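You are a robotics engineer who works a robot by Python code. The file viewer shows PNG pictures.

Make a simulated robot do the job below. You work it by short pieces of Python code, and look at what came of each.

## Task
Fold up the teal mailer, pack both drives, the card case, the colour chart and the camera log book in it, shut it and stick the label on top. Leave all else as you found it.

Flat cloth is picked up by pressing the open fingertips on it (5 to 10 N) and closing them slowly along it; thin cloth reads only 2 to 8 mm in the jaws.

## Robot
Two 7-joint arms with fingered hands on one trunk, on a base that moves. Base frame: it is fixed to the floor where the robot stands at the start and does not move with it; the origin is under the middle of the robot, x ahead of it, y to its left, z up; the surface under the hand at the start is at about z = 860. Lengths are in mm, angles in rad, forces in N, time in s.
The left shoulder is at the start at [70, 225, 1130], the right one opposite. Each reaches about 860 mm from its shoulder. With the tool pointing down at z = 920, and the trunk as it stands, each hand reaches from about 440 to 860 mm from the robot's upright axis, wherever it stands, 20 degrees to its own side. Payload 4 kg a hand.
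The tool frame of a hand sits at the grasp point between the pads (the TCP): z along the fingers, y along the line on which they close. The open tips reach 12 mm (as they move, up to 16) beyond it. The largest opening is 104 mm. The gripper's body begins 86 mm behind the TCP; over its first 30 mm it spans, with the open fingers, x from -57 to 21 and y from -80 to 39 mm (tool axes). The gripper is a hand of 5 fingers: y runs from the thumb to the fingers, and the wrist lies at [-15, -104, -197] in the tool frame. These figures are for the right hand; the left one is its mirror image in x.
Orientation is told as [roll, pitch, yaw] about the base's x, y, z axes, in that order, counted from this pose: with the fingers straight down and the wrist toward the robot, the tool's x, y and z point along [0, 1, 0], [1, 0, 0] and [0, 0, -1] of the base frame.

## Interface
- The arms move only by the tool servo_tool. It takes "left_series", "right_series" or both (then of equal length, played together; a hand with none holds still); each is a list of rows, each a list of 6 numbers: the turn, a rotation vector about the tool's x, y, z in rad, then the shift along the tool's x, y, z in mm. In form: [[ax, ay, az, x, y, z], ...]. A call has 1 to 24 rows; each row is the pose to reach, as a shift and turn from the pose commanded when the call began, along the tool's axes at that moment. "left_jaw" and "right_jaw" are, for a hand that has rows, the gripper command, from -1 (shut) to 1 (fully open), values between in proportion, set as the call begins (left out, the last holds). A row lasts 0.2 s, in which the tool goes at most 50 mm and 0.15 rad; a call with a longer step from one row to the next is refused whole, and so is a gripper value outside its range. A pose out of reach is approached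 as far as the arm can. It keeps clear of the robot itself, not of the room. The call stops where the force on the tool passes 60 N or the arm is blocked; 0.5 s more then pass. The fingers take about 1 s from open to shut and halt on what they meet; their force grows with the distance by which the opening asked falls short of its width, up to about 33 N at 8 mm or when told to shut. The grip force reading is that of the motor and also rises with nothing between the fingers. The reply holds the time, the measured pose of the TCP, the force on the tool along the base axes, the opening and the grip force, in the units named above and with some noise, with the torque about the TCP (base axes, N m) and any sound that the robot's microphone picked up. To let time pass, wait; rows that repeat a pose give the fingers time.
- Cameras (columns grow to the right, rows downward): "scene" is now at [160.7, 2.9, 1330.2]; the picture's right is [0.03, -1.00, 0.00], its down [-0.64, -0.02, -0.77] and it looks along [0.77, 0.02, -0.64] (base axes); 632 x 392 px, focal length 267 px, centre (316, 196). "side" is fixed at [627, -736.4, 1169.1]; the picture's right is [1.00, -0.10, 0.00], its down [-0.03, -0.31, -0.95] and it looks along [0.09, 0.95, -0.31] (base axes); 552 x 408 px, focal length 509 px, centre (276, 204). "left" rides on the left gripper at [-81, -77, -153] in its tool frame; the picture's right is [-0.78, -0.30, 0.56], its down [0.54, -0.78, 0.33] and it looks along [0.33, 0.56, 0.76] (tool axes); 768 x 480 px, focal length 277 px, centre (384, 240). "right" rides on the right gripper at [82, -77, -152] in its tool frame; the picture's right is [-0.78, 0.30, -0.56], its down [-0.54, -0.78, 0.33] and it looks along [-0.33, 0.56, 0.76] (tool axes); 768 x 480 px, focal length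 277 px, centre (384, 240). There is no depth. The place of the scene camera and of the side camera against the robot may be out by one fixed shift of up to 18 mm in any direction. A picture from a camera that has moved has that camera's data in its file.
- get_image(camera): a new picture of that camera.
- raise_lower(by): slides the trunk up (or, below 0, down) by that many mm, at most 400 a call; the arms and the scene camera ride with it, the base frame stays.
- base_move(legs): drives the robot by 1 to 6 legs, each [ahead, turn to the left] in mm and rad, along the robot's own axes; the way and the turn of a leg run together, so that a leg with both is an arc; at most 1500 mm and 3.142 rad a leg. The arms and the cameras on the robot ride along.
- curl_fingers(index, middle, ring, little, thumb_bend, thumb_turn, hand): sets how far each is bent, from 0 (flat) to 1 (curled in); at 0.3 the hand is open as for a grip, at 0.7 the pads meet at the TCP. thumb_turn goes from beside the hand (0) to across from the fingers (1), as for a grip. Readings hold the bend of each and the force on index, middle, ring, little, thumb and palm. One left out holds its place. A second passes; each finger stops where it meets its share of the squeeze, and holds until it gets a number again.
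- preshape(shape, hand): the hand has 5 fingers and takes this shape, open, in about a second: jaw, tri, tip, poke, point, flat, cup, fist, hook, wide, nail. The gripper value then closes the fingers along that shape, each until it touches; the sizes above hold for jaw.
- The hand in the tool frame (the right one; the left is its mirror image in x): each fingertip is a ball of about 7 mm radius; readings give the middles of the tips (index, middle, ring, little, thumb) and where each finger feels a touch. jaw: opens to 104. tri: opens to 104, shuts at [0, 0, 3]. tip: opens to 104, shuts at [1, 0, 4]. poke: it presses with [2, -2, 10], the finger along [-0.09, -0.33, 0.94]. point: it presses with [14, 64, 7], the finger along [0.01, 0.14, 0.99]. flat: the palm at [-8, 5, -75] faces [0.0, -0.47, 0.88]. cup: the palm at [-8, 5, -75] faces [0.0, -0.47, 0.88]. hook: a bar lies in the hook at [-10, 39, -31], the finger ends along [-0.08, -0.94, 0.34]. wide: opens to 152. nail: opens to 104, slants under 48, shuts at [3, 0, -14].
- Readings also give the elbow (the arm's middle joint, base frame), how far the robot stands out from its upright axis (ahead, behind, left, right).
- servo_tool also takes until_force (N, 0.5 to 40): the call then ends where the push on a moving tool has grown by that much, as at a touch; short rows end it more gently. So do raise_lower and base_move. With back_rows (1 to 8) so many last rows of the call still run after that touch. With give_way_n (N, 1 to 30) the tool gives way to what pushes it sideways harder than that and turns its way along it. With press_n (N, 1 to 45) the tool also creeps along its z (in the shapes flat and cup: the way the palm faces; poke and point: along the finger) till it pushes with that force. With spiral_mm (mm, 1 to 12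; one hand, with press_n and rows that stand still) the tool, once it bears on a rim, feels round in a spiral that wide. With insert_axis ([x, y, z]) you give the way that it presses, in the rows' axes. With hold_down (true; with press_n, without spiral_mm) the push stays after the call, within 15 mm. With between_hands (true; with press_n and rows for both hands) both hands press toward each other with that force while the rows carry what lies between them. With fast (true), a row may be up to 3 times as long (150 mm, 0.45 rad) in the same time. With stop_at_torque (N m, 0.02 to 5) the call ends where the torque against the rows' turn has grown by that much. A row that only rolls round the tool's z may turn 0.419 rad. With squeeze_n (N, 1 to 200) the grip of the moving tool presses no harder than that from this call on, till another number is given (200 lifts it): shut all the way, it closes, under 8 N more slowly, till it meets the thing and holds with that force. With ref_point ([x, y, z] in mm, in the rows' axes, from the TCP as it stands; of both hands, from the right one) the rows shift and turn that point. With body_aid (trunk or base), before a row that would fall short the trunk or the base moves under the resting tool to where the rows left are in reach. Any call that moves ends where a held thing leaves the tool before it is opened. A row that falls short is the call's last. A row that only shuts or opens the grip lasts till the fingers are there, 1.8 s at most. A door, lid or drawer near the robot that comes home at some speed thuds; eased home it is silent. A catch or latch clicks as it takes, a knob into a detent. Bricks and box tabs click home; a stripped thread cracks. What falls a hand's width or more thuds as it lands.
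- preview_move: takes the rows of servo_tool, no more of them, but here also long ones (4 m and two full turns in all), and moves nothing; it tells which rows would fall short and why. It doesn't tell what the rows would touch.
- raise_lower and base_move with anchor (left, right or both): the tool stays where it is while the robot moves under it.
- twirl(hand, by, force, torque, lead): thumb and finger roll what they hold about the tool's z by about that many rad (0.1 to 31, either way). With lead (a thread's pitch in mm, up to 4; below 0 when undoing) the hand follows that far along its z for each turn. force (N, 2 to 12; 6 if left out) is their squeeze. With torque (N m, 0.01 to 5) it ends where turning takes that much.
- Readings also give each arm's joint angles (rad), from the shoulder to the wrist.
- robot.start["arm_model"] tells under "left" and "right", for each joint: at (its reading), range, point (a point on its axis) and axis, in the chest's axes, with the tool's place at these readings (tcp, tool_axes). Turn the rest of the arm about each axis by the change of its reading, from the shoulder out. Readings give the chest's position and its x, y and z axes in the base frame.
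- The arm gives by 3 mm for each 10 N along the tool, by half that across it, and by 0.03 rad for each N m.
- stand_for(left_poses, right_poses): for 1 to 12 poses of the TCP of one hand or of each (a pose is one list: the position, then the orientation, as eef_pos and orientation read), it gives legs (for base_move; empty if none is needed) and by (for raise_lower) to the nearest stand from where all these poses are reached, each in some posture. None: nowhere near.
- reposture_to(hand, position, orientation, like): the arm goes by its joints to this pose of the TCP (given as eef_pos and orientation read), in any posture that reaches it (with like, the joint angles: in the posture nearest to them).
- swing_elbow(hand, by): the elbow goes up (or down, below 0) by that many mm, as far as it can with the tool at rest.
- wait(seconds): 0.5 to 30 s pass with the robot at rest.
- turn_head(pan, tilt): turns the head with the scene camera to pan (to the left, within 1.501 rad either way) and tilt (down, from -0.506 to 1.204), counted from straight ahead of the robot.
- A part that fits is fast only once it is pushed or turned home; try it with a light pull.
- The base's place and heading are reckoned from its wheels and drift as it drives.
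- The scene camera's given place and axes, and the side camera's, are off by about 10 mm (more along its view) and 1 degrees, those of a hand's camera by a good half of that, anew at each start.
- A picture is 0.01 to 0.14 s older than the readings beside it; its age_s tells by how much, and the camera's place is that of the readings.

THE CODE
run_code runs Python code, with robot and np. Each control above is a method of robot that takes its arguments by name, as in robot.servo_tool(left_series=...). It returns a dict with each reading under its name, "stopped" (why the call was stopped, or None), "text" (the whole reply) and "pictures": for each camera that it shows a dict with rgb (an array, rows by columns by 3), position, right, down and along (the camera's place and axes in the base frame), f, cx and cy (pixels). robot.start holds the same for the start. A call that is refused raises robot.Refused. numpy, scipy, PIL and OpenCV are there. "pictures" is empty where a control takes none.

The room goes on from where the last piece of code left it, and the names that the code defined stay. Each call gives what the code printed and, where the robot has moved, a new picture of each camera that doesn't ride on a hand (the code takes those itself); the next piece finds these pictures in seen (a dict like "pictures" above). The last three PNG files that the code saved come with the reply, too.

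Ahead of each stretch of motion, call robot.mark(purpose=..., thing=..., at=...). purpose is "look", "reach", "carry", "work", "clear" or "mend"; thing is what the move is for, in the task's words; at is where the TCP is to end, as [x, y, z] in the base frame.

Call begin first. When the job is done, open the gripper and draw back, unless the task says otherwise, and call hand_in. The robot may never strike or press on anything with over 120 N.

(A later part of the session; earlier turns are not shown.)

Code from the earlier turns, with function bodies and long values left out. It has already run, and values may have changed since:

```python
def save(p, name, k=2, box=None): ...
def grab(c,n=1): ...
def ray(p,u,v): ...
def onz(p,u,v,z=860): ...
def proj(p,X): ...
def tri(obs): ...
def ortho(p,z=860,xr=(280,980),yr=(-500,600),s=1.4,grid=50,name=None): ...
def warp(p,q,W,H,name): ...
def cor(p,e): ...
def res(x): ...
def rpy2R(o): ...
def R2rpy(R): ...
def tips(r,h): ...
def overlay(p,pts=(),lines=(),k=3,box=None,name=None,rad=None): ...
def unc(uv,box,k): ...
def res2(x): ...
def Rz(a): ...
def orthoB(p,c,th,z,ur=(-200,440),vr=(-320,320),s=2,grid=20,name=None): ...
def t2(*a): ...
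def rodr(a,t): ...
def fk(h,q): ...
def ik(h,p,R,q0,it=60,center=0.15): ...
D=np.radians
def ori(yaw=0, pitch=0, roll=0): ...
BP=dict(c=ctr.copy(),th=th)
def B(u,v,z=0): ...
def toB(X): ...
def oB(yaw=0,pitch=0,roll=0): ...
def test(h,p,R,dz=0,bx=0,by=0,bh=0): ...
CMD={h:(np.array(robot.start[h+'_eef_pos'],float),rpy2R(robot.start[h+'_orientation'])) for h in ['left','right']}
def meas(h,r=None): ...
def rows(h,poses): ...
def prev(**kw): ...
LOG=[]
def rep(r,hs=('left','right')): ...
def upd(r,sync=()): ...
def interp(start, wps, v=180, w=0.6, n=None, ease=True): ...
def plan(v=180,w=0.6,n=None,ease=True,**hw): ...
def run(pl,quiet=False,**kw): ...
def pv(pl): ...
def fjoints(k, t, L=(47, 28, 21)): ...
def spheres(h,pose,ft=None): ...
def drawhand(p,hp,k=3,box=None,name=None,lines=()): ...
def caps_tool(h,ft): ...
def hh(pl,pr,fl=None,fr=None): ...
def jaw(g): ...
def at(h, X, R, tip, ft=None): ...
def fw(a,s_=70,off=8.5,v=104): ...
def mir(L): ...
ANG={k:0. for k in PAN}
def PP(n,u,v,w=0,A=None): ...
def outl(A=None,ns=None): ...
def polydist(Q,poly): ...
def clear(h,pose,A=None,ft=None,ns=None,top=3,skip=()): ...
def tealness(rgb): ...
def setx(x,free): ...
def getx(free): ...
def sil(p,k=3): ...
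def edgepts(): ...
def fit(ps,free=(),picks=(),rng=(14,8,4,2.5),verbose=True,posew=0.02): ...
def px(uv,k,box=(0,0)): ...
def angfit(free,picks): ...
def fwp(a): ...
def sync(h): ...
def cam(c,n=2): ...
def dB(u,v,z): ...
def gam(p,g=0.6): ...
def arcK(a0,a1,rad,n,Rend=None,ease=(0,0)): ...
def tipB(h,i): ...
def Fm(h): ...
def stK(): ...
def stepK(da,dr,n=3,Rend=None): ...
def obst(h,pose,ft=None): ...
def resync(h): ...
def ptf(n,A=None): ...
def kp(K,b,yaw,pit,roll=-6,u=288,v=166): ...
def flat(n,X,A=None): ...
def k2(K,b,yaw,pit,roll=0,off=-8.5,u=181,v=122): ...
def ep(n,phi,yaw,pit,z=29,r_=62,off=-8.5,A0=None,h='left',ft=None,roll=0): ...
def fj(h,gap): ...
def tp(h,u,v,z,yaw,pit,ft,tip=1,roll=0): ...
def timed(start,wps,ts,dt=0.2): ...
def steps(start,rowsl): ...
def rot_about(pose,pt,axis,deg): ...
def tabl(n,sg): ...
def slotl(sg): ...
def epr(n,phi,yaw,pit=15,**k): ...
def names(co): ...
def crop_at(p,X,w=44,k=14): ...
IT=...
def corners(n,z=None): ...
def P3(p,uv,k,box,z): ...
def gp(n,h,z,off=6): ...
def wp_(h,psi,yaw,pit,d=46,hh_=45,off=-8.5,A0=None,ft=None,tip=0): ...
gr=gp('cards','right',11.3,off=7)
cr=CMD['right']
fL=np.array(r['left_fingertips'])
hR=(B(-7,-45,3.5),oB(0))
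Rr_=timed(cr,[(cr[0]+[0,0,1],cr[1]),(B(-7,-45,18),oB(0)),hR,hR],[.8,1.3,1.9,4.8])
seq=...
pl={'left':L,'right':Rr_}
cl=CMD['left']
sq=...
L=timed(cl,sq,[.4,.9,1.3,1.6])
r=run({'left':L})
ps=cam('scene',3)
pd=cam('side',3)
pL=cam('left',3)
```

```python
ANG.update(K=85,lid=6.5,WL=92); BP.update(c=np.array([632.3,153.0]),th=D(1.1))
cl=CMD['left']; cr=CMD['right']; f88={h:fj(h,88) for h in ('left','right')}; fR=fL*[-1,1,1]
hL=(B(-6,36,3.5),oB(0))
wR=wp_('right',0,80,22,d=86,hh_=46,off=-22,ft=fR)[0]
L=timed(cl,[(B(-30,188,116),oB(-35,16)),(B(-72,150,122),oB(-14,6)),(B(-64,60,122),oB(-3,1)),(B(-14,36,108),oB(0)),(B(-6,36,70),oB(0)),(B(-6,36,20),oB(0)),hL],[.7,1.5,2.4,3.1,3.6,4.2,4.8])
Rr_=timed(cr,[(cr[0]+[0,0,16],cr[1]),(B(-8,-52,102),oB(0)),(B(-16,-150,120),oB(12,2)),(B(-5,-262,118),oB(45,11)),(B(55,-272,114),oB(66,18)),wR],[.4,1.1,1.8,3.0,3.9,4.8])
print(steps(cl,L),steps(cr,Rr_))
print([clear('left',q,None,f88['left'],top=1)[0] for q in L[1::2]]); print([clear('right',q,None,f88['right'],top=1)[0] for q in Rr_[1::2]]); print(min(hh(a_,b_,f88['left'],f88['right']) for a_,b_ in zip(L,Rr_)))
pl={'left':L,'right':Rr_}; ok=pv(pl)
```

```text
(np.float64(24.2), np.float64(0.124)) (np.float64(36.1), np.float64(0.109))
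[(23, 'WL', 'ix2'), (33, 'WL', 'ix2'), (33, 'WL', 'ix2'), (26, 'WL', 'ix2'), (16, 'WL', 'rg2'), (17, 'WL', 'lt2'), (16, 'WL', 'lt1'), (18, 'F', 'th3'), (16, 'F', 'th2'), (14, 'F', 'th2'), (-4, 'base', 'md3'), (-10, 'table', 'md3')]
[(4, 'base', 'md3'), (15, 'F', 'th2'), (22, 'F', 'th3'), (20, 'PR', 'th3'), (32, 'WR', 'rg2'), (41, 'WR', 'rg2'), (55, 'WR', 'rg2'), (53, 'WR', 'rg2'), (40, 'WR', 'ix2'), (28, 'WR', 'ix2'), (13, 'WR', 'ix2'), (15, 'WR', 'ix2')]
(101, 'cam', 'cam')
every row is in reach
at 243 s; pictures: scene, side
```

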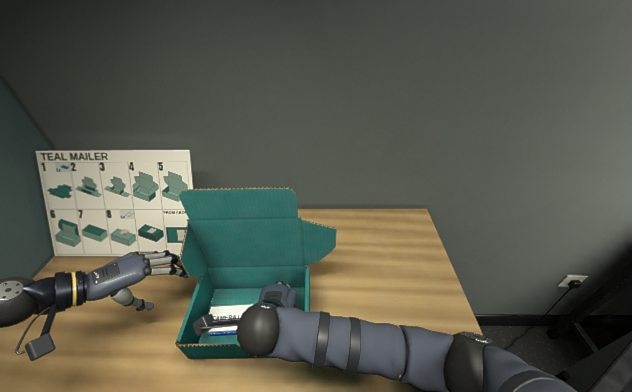

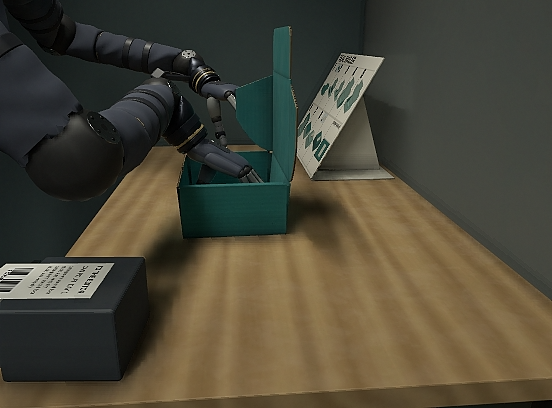

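```python
robot.mark(purpose='reach',thing='teal mailer, right lid wing (the left hand comes to hold the tray)',at=[float(x) for x in wR[0]])
r=run(pl,left_jaw=jaw(88))
ps=cam('scene',3); pr=cam('right',3); fit([ps,pr],['K','lid'])
fR=np.array(r['right_fingertips']); cr=CMD['right']; dz_=meas('right')[0]-cr[0]; print(dz_)
seq=[wp_('right',psi,yaw,pit,d=d_,hh_=h_,off=o_,ft=fR) for psi,yaw,pit,d_,h_,o_ in ((0,80,22,52,46,-15),(0,80,22,50,46,-8.5),(30,78,22,50,46,-8.5),(60,72,23,50,46,-8.5),(90,62,25,50,47,-8.5),(113,54,25,50,48,-8.5),(135,46,25,50,49,-8.5))]
for p,A in seq[3:]: print(A['WR'],clear('right',p,A,fR,top=2,skip=['ix3','ix2']),hh(meas('left'),p,None,fR)[0])
Rr_=timed(cr,[(s_[0][0]-[0,0,dz_[2]],s_[0][1]) for s_ in seq],[.7,1.0,1.55,2.05,2.55,3.0,3.6]); Rr_+=[Rr_[-1]]
if Fm('left')[2]>14 and pv({'right':Rr_}):
    robot.mark(purpose='work',thing='teal mailer, fold the right lid wing in',at=[float(x) for x in Rr_[-1][0]])
    r=run({'right':Rr_})
    ANG['WR']=134
    ps=cam('scene',3); pd=cam('side',3); pr=cam('right',3); pL=cam('left',3)
    fit([ps,pd,pr],['K','lid','WR']); print(flat('WR',tips(r,'right')[0]))
    overlay(ps,lines=outl(),k=4,box=(130,170,370,370),name='s.png'); overlay(gam(pr),lines=outl(),k=1.5,name='r.png'); overlay(gam(pL),k=1.5,name='l.png')
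```

```text
!! lag left [ 3.  -0.5 10. ]
t 249.5 stopped: None
L B [-3.  35.5 13.5] rpy [-0.1 -1.3  0.9] F(B) [-1.2  0.3 22.7] gap 86.4 ff [0.0, 12.4, 0.1, 0.0, 11.1, 0.1] q [ 0.1  0.6 -0.6  2.1  0.1 -1.3  0.8]
R B [ 110.2 -247.8  117.1] rpy [  0.  -22.1  80.9] F(B) [ 0.2 -0.2  0.8] gap 86.6 ff [0.0, 0.0, 0.1, 0.0, 0.0, 0.0] q [ 1.   0.7 -1.2  1.4  2.1 -0.8 -1.2]
  > left_touch: [-, [9.5, 51.4, 12.3], -, -, [-3.4, -58.4, 8.3]]
  > left joints allow a turn about the tool's z of: [4.189, -1.396]
  > right joints allow a turn about the tool's z of: [0.524, -2.094]
fit [633.1 157.4   0.8] {'K': 86.7, 'lid': 2.5} n [172, 140] med 1.06 picks []
[ 2.07 -1.4   1.03]
60 [(6, 'WR', 'ix1'), (34, 'lid', 'rg3')] 137
90 [(7, 'WR', 'md3'), (23, 'lid', 'rg3')] 114
113 [(3, 'WR', 'md3'), (16, 'lid', 'rg3')] 101
135 [(-1, 'WR', 'md3'), (7, 'lid', 'lt3')] 90
every row is in reach
t 253.8 stopped: None
R B [  19.3 -122.7  117.7] rpy [  0.6 -25.7  46.4] F(B) [ 3.  -3.6  2.9] gap 87.8 ff [1.5, 0.1, 0.0, 0.0, 0.0, 3.7] q [ 0.6  0.6 -1.1  2.1  0.3 -0.8  0.5]
  > left_touch: [[-8.7, 50.5, 11.3], [9.0, 53.9, 10.7], -, -, [2.1, -56.0, 9.5]]
  > right_touch: [[16.8, 52.9, 3.5], -, -, -, -]
  > right joints allow a turn about the tool's z of: [1.396, -0.698]
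fit [630.8 179.9   0.9] {'K': 93.3, 'lid': 18.9, 'WR': 142.4} n [110, 183, 135] med 0.53 picks []
[ 228.83 -130.5     6.4 ]
at 254 s; pictures: scene, side, s.png, r.png, l.png
```

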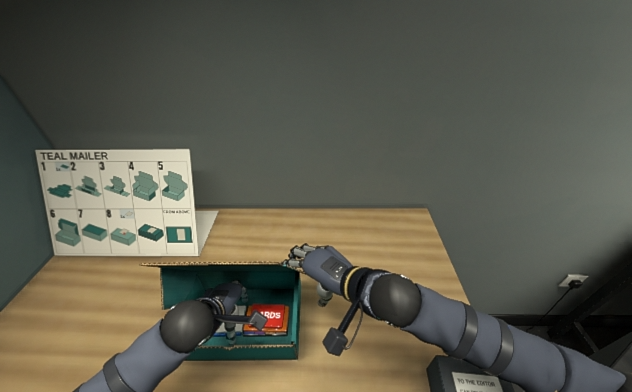

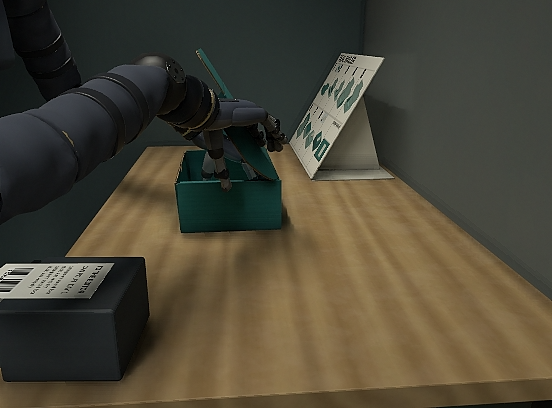

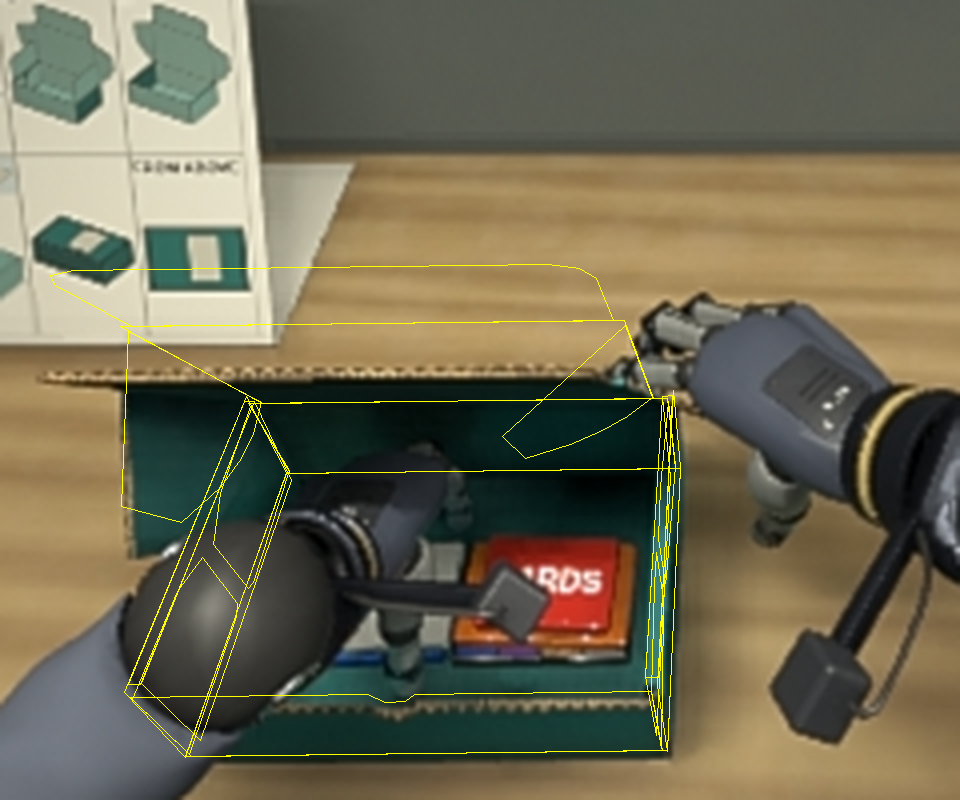

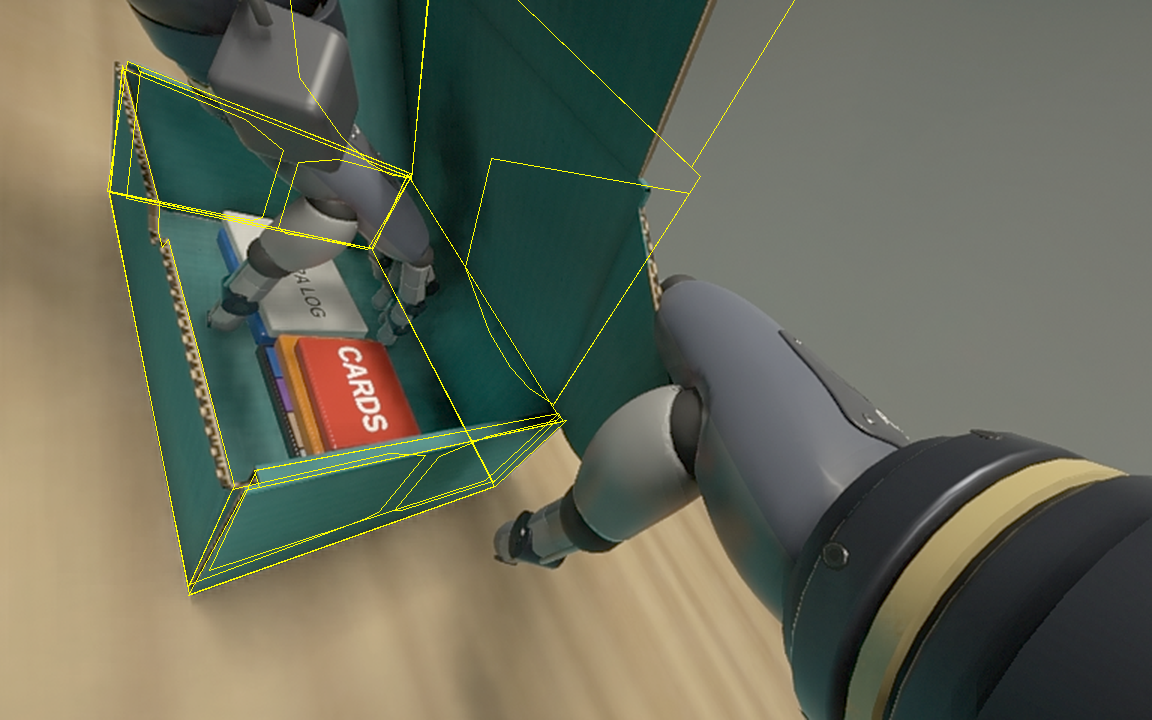

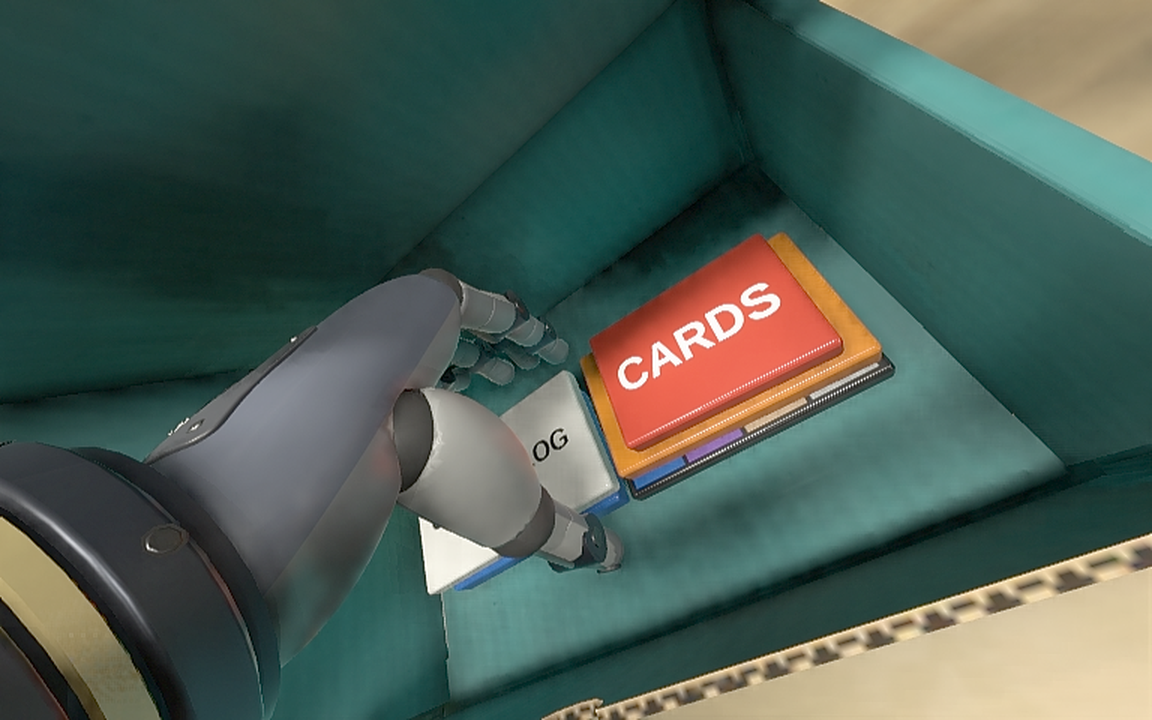

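```python
ANG.update(K=90,lid=33,WR=8,WL=92,tuck=0); BP.update(c=np.array([630.,178]),th=D(0.5))
fit([ps,pd,pr],['K','lid','WR','WL','tuck'])
overlay(ps,lines=outl(),k=4,box=(110,210,370,380),name='s.png'); overlay(gam(pr),lines=outl(),k=1.5,name='r.png'); drawhand(gam(pd),[('right',meas('right'),None)],k=5,box=(150,30,320,250),lines=outl(),name='d.png')
print(Fm('left'),toB(meas('left')[0]),toB(tips(r,'left')).round(0)); print(clear('right',meas('right'),top=5),clear('left',meas('left'),top=5))
```

```text
fit [630.8 179.9   0.9] {'K': 93.1, 'lid': 28.8, 'WR': 17.4, 'WL': 97.8, 'tuck': 3.6} n [200, 170, 142] med 0.47 picks []
[-2.47  2.14 23.7 ] [-2.32 10.62 13.8 ] [[ 44.   6.   9.]
 [ 51.  21.  12.]
 [ 49.  37.  14.]
 [ 47.  54.  30.]
 [-52.  14.   9.]]
[(-2, 'lid', 'ix3'), (1, 'WR', 'palm'), (30, 'tuck', 'ix1'), (43, 'PR', 'th3'), (43, 'SR', 'th3')] [(0, 'base', 'ix3'), (2, 'table', 'ix3'), (13, 'K', 'md2'), (18, 'F', 'th2'), (21, 'lid', 'md1')]
at 254 s; pictures: s.png, r.png, d.png
```

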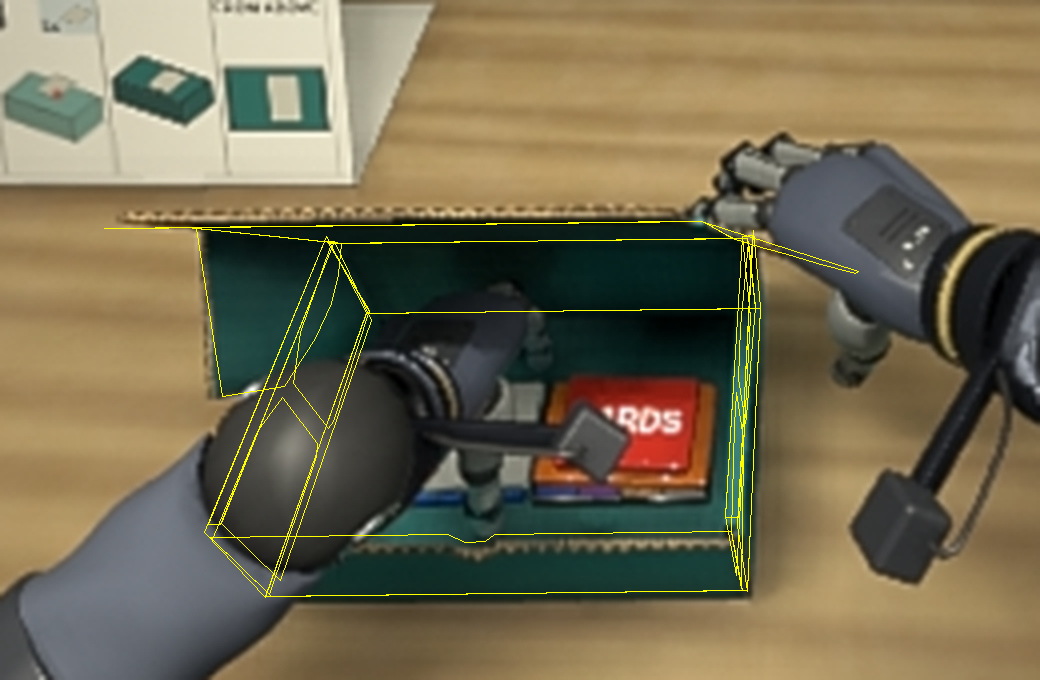

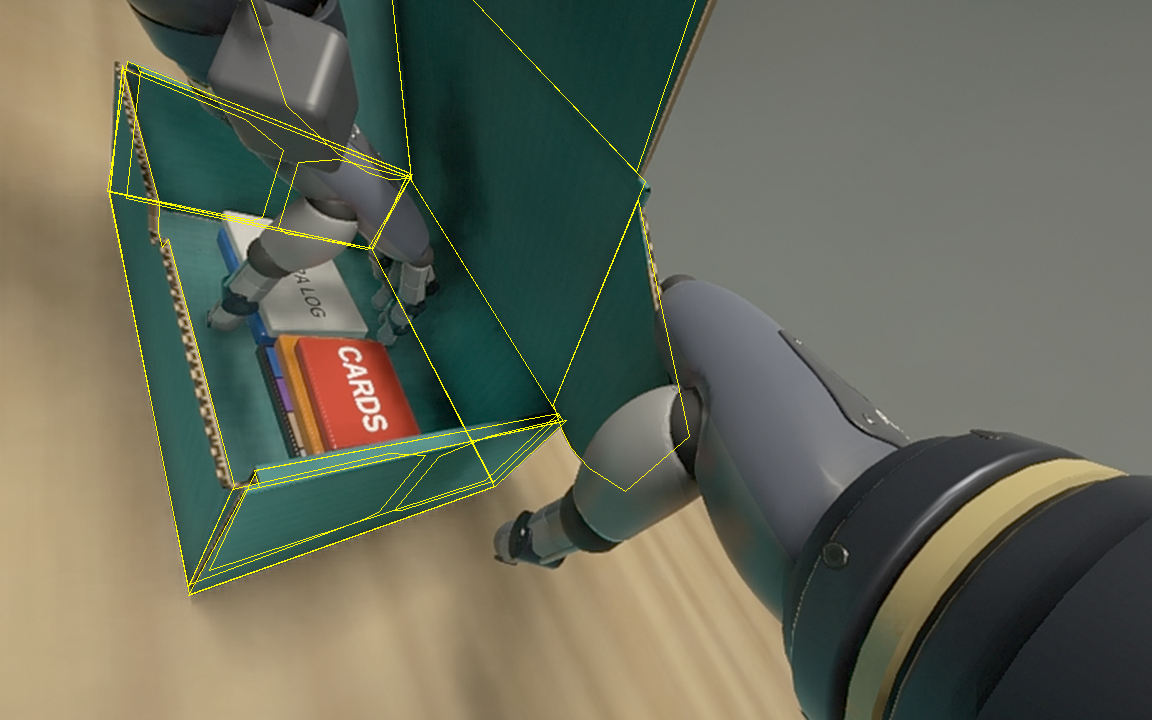

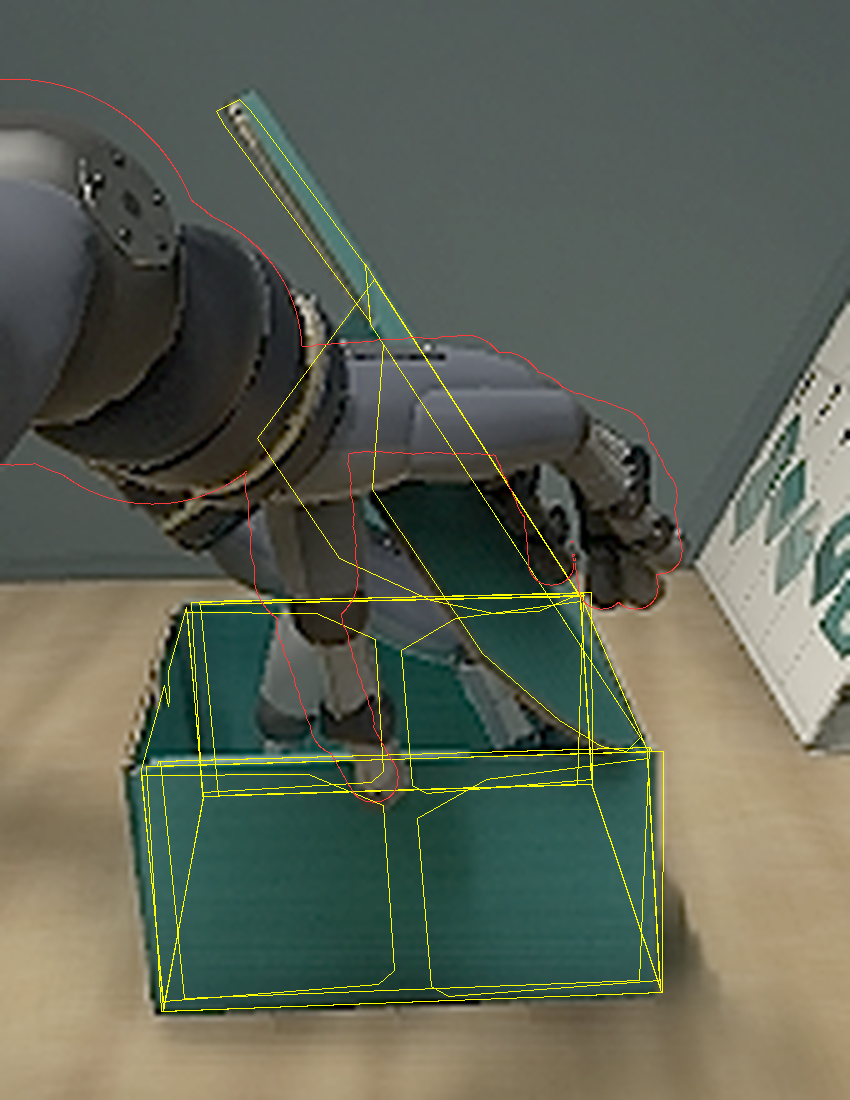

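```python
BP.update(c=np.array([630.3,179.5]),th=D(0.8)); ANG.update(K=91,lid=8,WR=0,WL=92,tuck=0)
cr=CMD['right']; print(toB(cr[0]))
wR=wp_('right',0,80,22,d=62,hh_=44,off=-24,ft=fR)[0]; print(toB(wR[0]))
Rr_=timed(cr,[(B(52,-188,117),oB(58,24)),(B(85,-218,117),oB(72,23)),wR],[.7,1.3,2.0])
for q,lid_ in zip(Rr_[1::2],(24,18,12,8,8)): print(clear('right',q,{**ANG,'lid':lid_,'WR':4},fR,top=2))
if pv({'right':Rr_}):
    robot.mark(purpose='mend',thing='teal mailer, right lid wing',at=[float(x) for x in wR[0]])
    r=run({'right':Rr_})
    ps=cam('scene',3); pd=cam('side',3); pr=cam('right',3)
    fit([ps,pd,pr],['K','lid','WR','WL']); fit([ps,pd,pr],['K','lid','WR','WL']); print(flat('WR',tips(r,'right')[0]))
    overlay(ps,lines=outl(),k=4,box=(110,170,370,380),name='s.png'); overlay(gam(pr),lines=outl(),k=1.5,name='r.png')
```

```text
[  20.27 -145.54  115.22]
[  94.91 -224.95  116.48]
[(-10, 'WR', 'palm'), (2, 'lid', 'ix3')]
[(2, 'WR', 'palm'), (28, 'lid', 'ix3')]
[(17, 'WR', 'ix3'), (50, 'lid', 'ix3')]
[(19, 'WR', 'ix3'), (56, 'lid', 'ix3')]
[(20, 'WR', 'ix3'), (58, 'lid', 'ix3')]
every row is in reach
t 256.3 stopped: None
R B [  97.  -226.7  116.2] rpy [ -0.1 -22.   80.7] F(B) [-0.1 -0.1  0.3] gap 86.2 ff [0.1, 0.0, 0.0, 0.1, 0.0, 0.0] q [ 1.   0.7 -1.3  1.5  2.  -0.7 -1.1]
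  > left_touch: [-, [8.6, 52.4, 10.7], -, -, [2.1, -58.2, 10.1]]
  > right joints allow a turn about the tool's z of: [0.349, -2.269]
fit [629.1 181.    0.6] {'K': 90.5, 'lid': 15.7, 'WR': 14.4, 'WL': 95.9} n [183, 170, 133] med 0.68 picks []
fit [629.1 180.8   0.6] {'K': 90.6, 'lid': 15.6, 'WR': 14.4, 'WL': 95.8} n [188, 169, 137] med 0.73 picks []
[ 204.92 -169.14  -48.3 ]
at 256 s; pictures: scene, side, s.png, r.png
```

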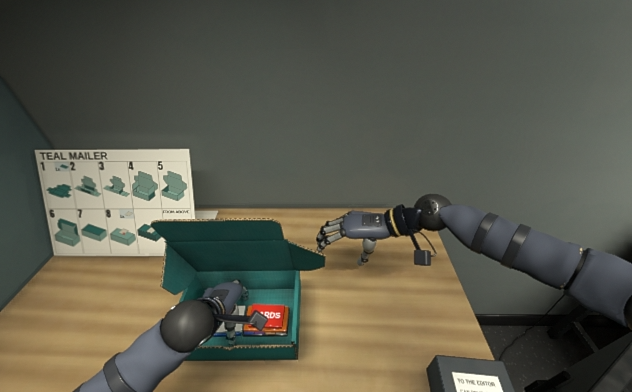

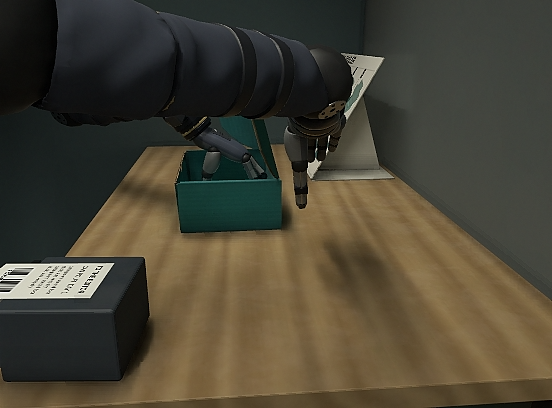

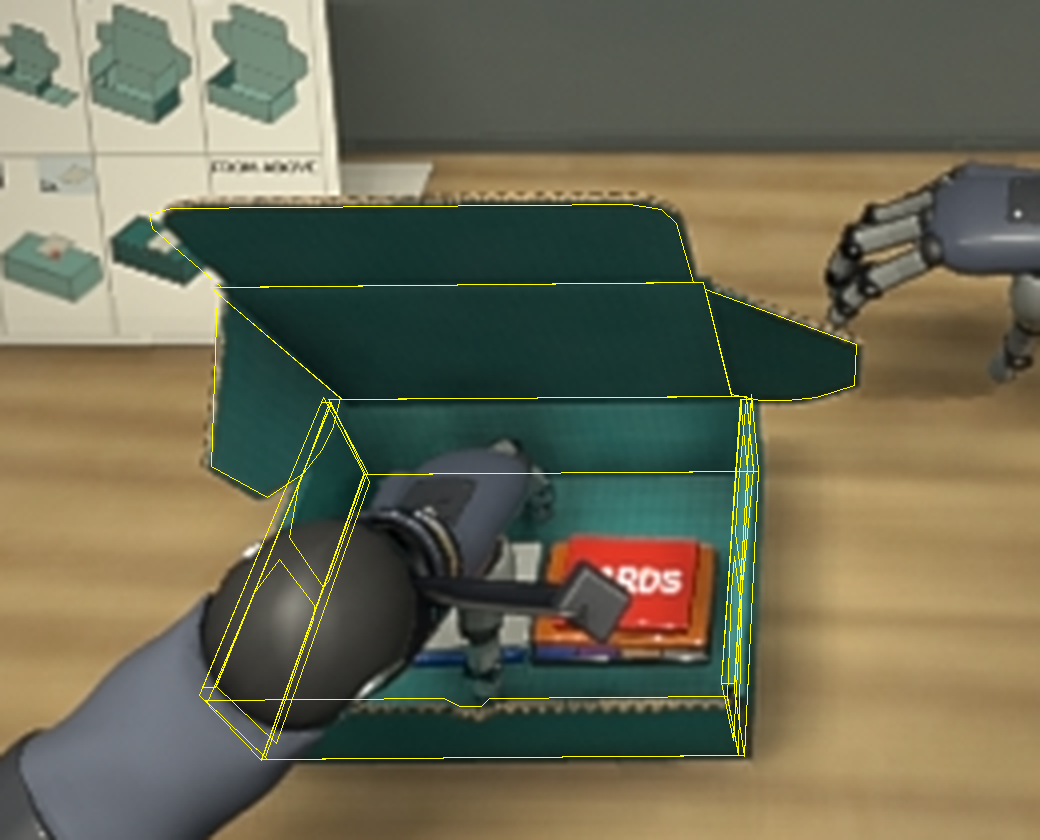

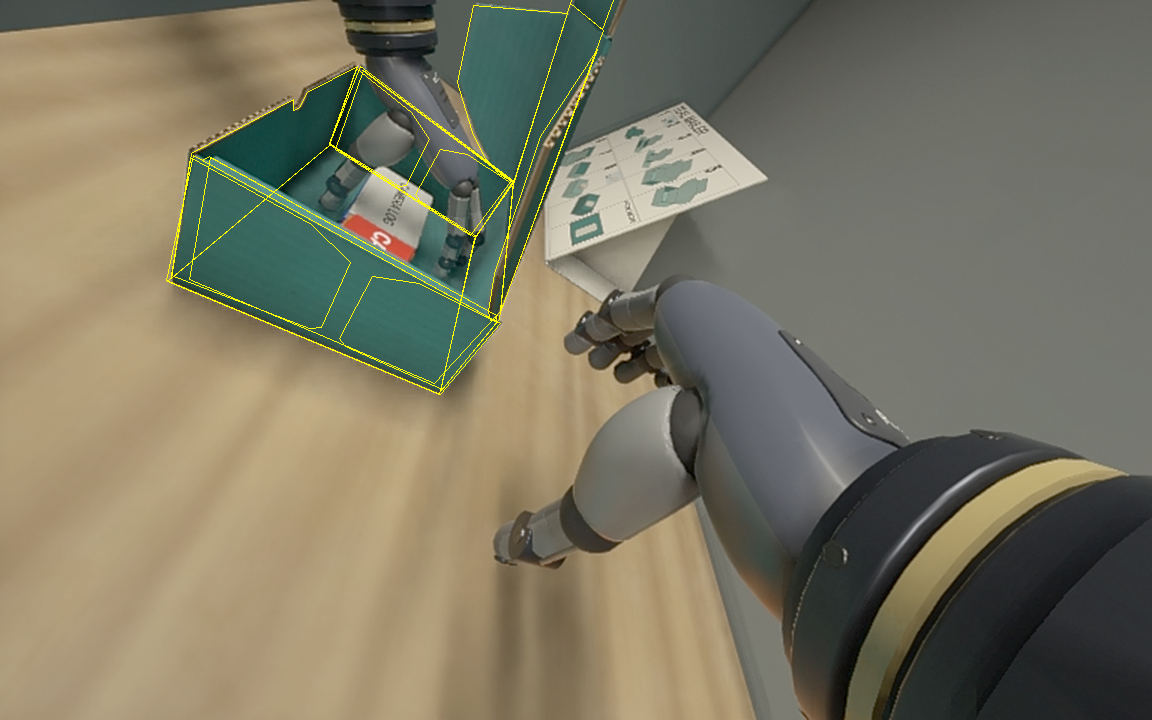

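```python
BP.update(c=np.array([629.3,180.3]),th=D(0.7)); ANG.update(K=90.5,lid=16,WR=14,WL=93,tuck=0)
def T_(h,p,**k):
    q,e,mg,pts=test(h,*p,**k); return (round(e),round(mg,2),q.round(1).tolist(),pts[3].round().tolist())
poses=[('L pinch','left',(B(72,-62,268),oB(0,3))),('L above','left',(B(20,-62,335),oB(0,16))),('L rise','left',(B(-70,-20,230),oB(0,16))),
('L thumb0','left',(B(118,0,283),oB(0,-20))),('L thumb90','left',(B(55,0,235),oB(0,-25))),('L thumb150','left',(B(68,0,197),oB(0,5))),
('R wing0','right',wp_('right',10,80,22,d=60,hh_=80,ft=fR,A0={**ANG,'lid':3})[0]),('R support','right',at('right',B(72,0,200),oB(0,62),1,fR)),('R thumb0','right',(B(118,0,283),oB(0,-20)))]
for n,h,p in poses:
    print(n,[T_(h,p,dz=170,bx=bx_,by=0)[:2] for bx_ in (188,120,50,0)],T_(h,p,dz=170,bx=50,by=0)[2:])
for yaw in (0,30,60,90):
    for pit in (55,80):
        p=(np.array([402,-262,933.]),ori(yaw,pit)); print('label',yaw,pit,[[T_('right',p,dz=dz_,bx=bx_,by=0)[:2] for bx_ in (50,-60)] for dz_ in (170,20)])
```

```text
L pinch [(0, np.float64(0.37)), (0, np.float64(0.6)), (0, np.float64(0.68)), (0, np.float64(0.74))] ([1.5, 0.6, -1.4, 1.6, 0.9, -1.3, 1.1], [409.0, 385.0, 1285.0])
L above [(0, np.float64(0.08)), (0, np.float64(0.3)), (0, np.float64(0.56)), (0, np.float64(0.66))] ([1.6, 0.7, -1.5, 2.0, 0.8, -1.4, 1.3], [386.0, 420.0, 1316.0])
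L rise [(90, np.float64(0.0)), (13, np.float64(0.0)), (0, np.float64(0.2)), (0, np.float64(0.37))] ([1.2, 0.9, -1.4, 2.3, 0.5, -1.5, 1.4], [327.0, 472.0, 1228.0])
L thumb0 [(0, np.float64(0.52)), (0, np.float64(0.54)), (0, np.float64(0.55)), (11, np.float64(0.0))] ([1.6, 0.4, -1.4, 0.8, 1.4, -1.5, 0.5], [435.0, 321.0, 1320.0])
L thumb90 [(0, np.float64(0.52)), (0, np.float64(0.54)), (0, np.float64(0.54)), (0, np.float64(0.55))] ([1.6, 0.5, -1.5, 1.2, 1.4, -1.5, 0.7], [417.0, 371.0, 1301.0])
L thumb150 [(0, np.float64(0.3)), (0, np.float64(0.56)), (0, np.float64(0.78)), (0, np.float64(0.84))] ([1.2, 0.7, -1.3, 1.7, 0.7, -1.2, 1.0], [370.0, 426.0, 1220.0])
R wing0 [(0, np.float64(0.83)), (0, np.float64(0.9)), (0, np.float64(0.71)), (0, np.float64(0.28))] ([1.0, 0.3, -0.8, 0.9, 1.7, -1.2, -1.2], [397.0, -311.0, 1140.0])
R support [(0, np.float64(0.17)), (0, np.float64(0.15)), (0, np.float64(0.1)), (0, np.float64(0.01))] ([0.7, -0.3, -1.4, 0.9, -1.1, -1.2, 1.8], [333.0, -107.0, 1075.0])
R thumb0 [(0, np.float64(0.08)), (35, np.float64(0.0)), (91, np.float64(0.0)), (194, np.float64(0.13))] ([1.6, -0.4, -1.4, 0.3, 1.3, -1.3, 0.8], [415.0, -78.0, 1324.0])
label 0 55 [[(0, np.float64(0.39)), (0, np.float64(0.52))], [(36, np.float64(0.0)), (0, np.float64(0.08))]]
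label 0 80 [[(0, np.float64(0.47)), (0, np.float64(0.54))], [(0, np.float64(0.21)), (0, np.float64(0.37))]]
label 30 55 [[(0, np.float64(0.47)), (0, np.float64(0.71))], [(0, np.float64(0.1)), (0, np.float64(0.23))]]
label 30 80 [[(0, np.float64(0.53)), (0, np.float64(0.57))], [(0, np.float64(0.37)), (0, np.float64(0.55))]]
label 60 55 [[(0, np.float64(0.63)), (0, np.float64(1.04))], [(0, np.float64(0.42)), (0, np.float64(0.68))]]
label 60 80 [[(0, np.float64(0.53)), (0, np.float64(0.54))], [(0, np.float64(0.52)), (0, np.float64(0.89))]]
label 90 55 [[(0, np.float64(0.58)), (0, np.float64(0.21))], [(0, np.float64(0.35)), (0, np.float64(0.31))]]
label 90 80 [[(0, np.float64(0.14)), (18, np.float64(0.0))], [(0, np.float64(0.43)), (0, np.float64(0.36))]]
at 256 s; pictures: none, as the robot has not moved
```

```python
cl=CMD['left']
L=timed(cl,[(cl[0]+[0,0,18],cl[1]),(B(-12,6,70),oB(0)),(B(-40,0,122),oB(0,4))],[.4,.9,1.5])
print([clear('left',q,top=1)[0] for q in L[2:]])
if pv({'left':L}):
    robot.mark(purpose='reach',thing='teal mailer (lid, to hold it upright)',at=[float(x) for x in L[-1][0]])
    r=run({'left':L},quiet=True)
    r=upd(robot.base_move(legs=[[-130,0]],anchor='both')); rep(r); print(r['robot x, y, heading'])
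    print([(meas(h)[0]-CMD[h][0]).round(1) for h in ('left','right')]); resync('left'); resync('right')
    ps=cam('scene',4); pd=cam('side',3); pr=cam('right',3); pL=cam('left',3)
    fit([ps,pr,pL],['K','lid','WR','WL','tuck'])
    overlay(ps,lines=outl(),k=5,box=(140,160,350,340),name='s.png'); overlay(gam(pr),lines=outl(),k=1.5,name='r.png'); overlay(gam(pL),lines=outl(),k=1.5,name='l.png')
```

```text
[(14, 'F', 'th2'), (10, 'F', 'th2'), (9, 'F', 'th3'), (9, 'F', 'th3'), (23, 'F', 'th3'), (26, 'F', 'th3')]
every row is in reach
t 260.9 stopped: None
L B [-4.2  8.3 28.4] rpy [-0.1 -0.1  0.8] F(B) [-0.  -0.6 -0.8] gap 87.5 ff [0.1, 0.0, 0.0, 0.0, 0.0, 0.1] q [ 0.4  0.5 -0.6  1.7  0.2 -1.3  0.6]
R B [  97.9 -227.4  115.6] rpy [  0.  -22.   80.6] F(B) [0.4 0.2 0.2] gap 86.2 ff [0.0, 0.0, 0.0, 0.0, 0.0, 0.0] q [ 1.2  0.3 -1.2  0.7  2.2 -1.1 -1.4]
[60.2, -1.5, -0.007]
[array([-1.4, -0.7,  0.5]), array([ 1.7, -1.8, -0.9])]
fit [630.7 175.7   0.6] {'K': 91.6, 'lid': 15.2, 'WR': 13.5, 'WL': 94.7, 'tuck': -1.5} n [192, 131, 30] med 0.42 picks []
at 261 s; pictures: scene, side, s.png, r.png, l.png
```

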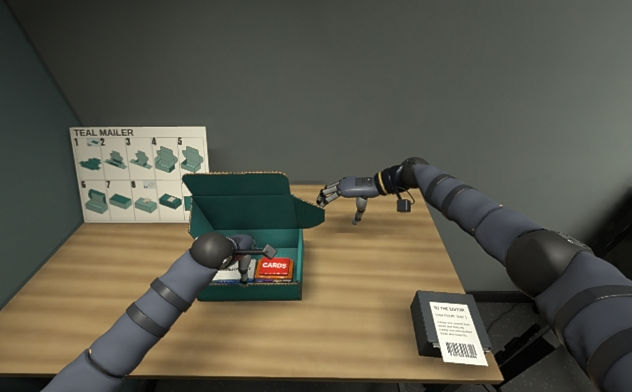

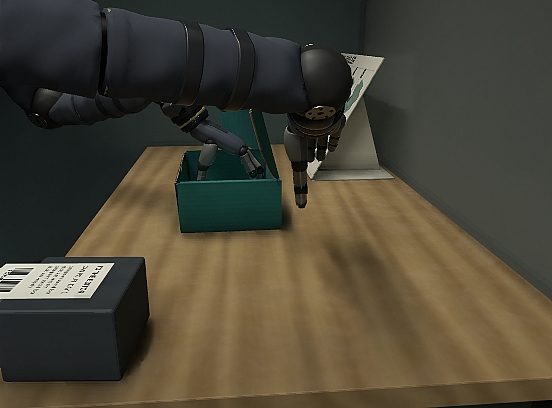

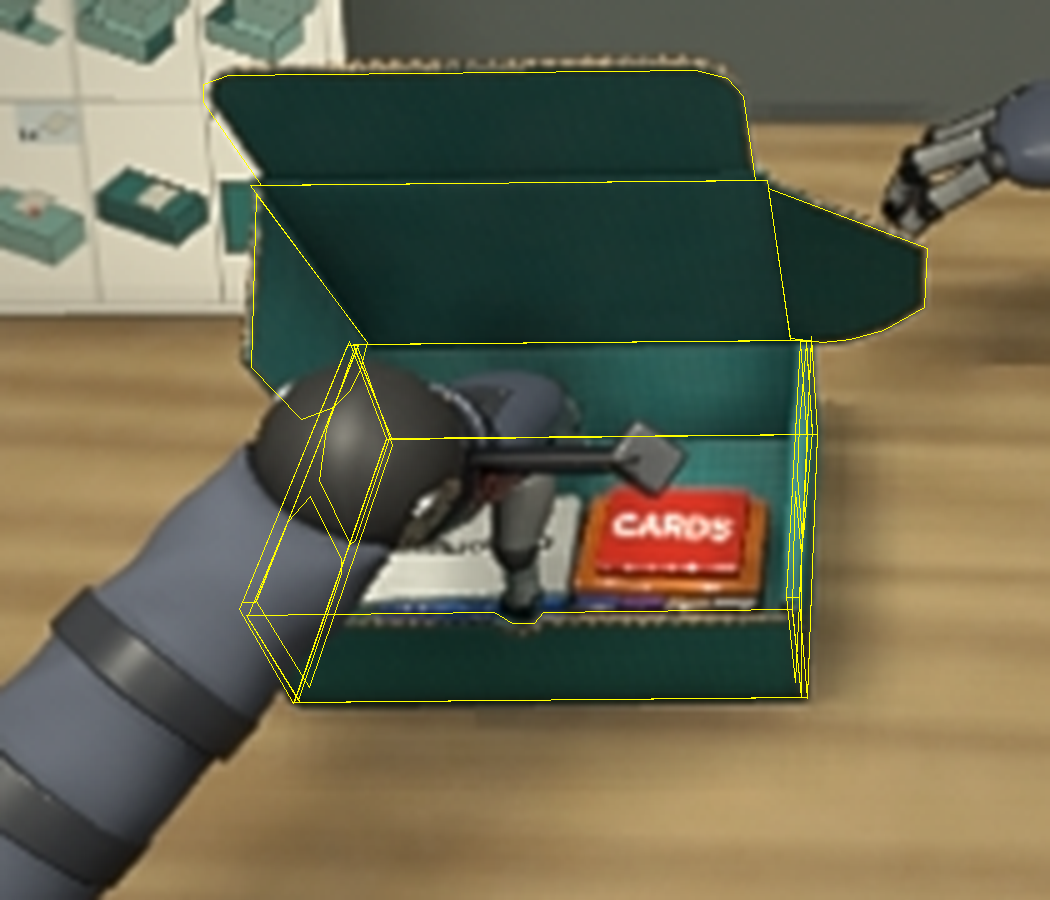

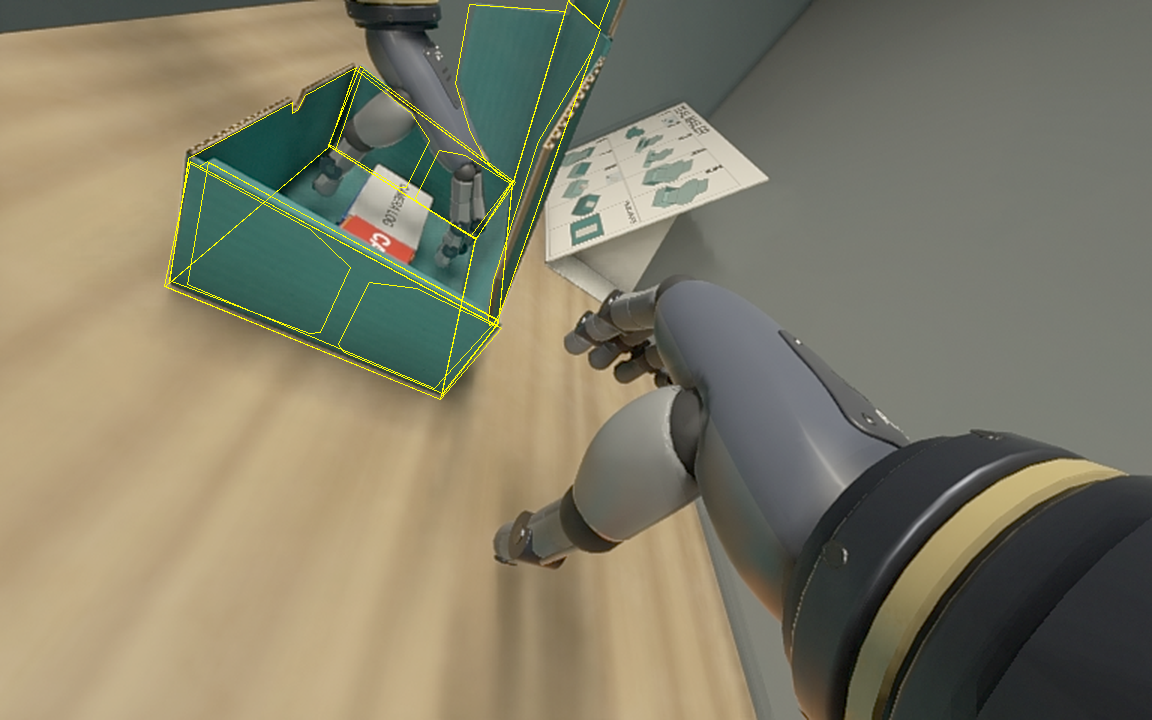

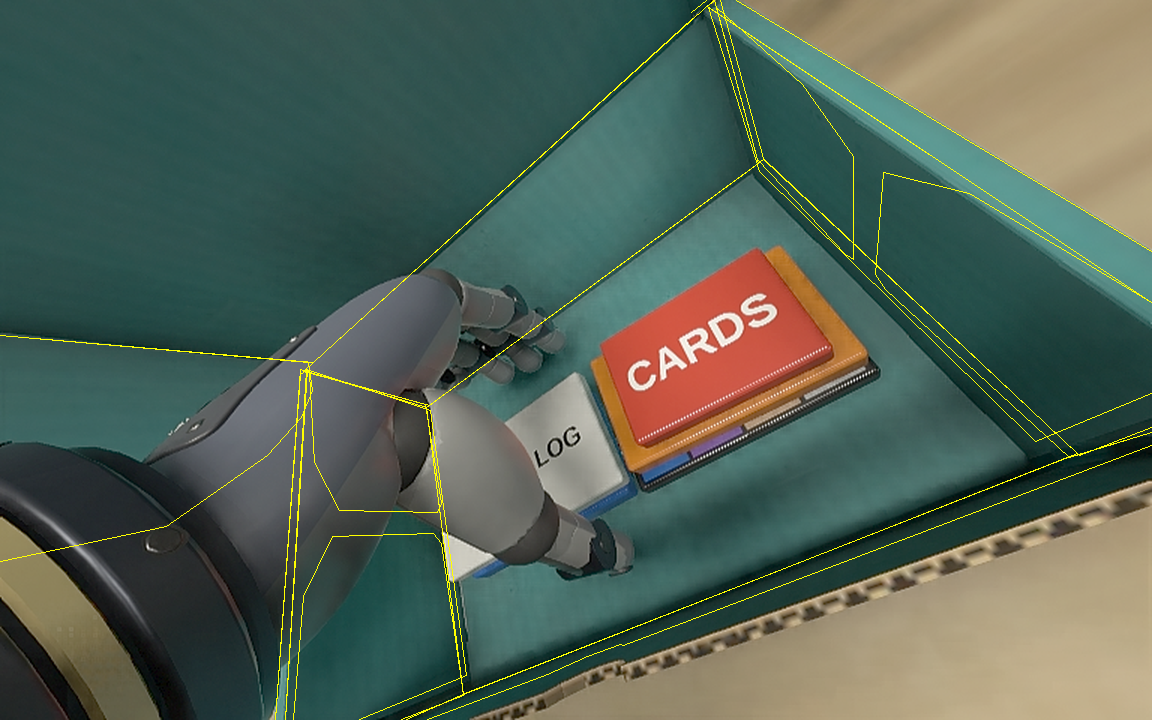

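```python
print([l['stopped'] for l in LOG[-3:]])
BP.update(c=np.array([630.5,176.8]),th=D(0.6)); ANG.update(WL=93.5)
lam=ANG['K']+ANG['lid']-90; print(lam)
cl=CMD['left']; cr=CMD['right']; f74=fj('left',74)
pin=(PP('tuck',325+56,-62,0),oB(0,lam-1.5)); ab=(PP('tuck',325+100,-62,3),oB(0,lam-1.5)); print(toB(pin[0]),toB(ab[0]))
L=timed(cl,[(B(-9,6,85),oB(0)),(B(-52,-10,145),oB(0,5)),(B(-72,-40,255),oB(0,12)),(B(-48,-60,328),oB(0,15)),ab,pin],[.6,1.2,2.0,2.7,3.3,4.2])
A2={**ANG,'K':90,'lid':2}
wR=wp_('right',14,80,22,d=58,hh_=82,off=-19,ft=fR,A0=A2)[0]
Rr_=timed(cr,[cr,wR],[2.6,4.2])
print(steps(cl,L),[clear('left',q,None,f74,top=1)[0] for q in L[1::2]],clear('right',wR,A2,fR,top=2),clear('right',wR,None,fR,top=1),hh(pin,wR,f74,fR))
pl={'left':L,'right':Rr_}
if pv(pl) and min(clear('left',q,None,f74,top=1)[0][0] for q in L[1:])>7:
    robot.mark(purpose='reach',thing='teal mailer (lid flap, to hold the lid upright)',at=[float(x) for x in pin[0]])
    r=run(pl,left_jaw=jaw(74))
    ps=cam('scene',3); pd=cam('side',3); pL=cam('left',3)
    print(flat('tuck',tips(r,'left')[0]),flat('tuck',tips(r,'left')[4]))
    overlay(gam(pL),lines=outl(),k=1.5,name='l.png'); overlay(pd,lines=outl(),k=3,box=(100,0,400,260),name='d.png')
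```

```text
[None, 'stopped in row 4 (left hand): the held thing left the tool; the commanded pose is now the measured one', None]
16.85523184459055
[ 18.42 -62.   291.09] [  3.85 -62.   332.71]
(np.float64(30.7), np.float64(0.036)) [(16, 'lid', 'rg1'), (16, 'lid', 'rg1'), (38, 'lid', 'rg1'), (38, 'tuck', 'rg1'), (33, 'tuck', 'rg2'), (22, 'tuck', 'ix3'), (16, 'tuck', 'md3'), (31, 'tuck', 'md3'), (35, 'tuck', 'th3'), (36, 'tuck', 'lt3')] [(9, 'WR', 'ix1'), (52, 'lid', 'ix2')] [(32, 'WR', 'ix3')] (129, 'ix3', 'ix1')
every row is in reach
t 266.2 stopped: None
L B [ 17.4 -62.9 291.7] rpy [  0.  -15.5   0.6] F(B) [ 0.2 -0.4  0.2] gap 73.6 ff [0.1, 0.0, 0.0, 0.0, 0.1, 0.1] q [ 0.9  0.3 -0.6  2.   0.2 -1.8  0.7]
R B [  79.2 -223.7  152.3] rpy [  0.  -22.   80.6] F(B) [ 1.   0.9 -0.5] gap 86.2 ff [0.0, 0.2, 0.0, 0.1, 0.0, 0.1] q [ 1.2  0.4 -1.2  0.9  2.1 -1.  -1.3]
  > left joints allow a turn about the tool's z of: [3.84, -0.873]
  > right joints allow a turn about the tool's z of: [0.524, -0.524]
[377.81 -68.86 -42.43] [379.19 -62.81  45.87]
at 266 s; pictures: scene, side, l.png, d.png
```

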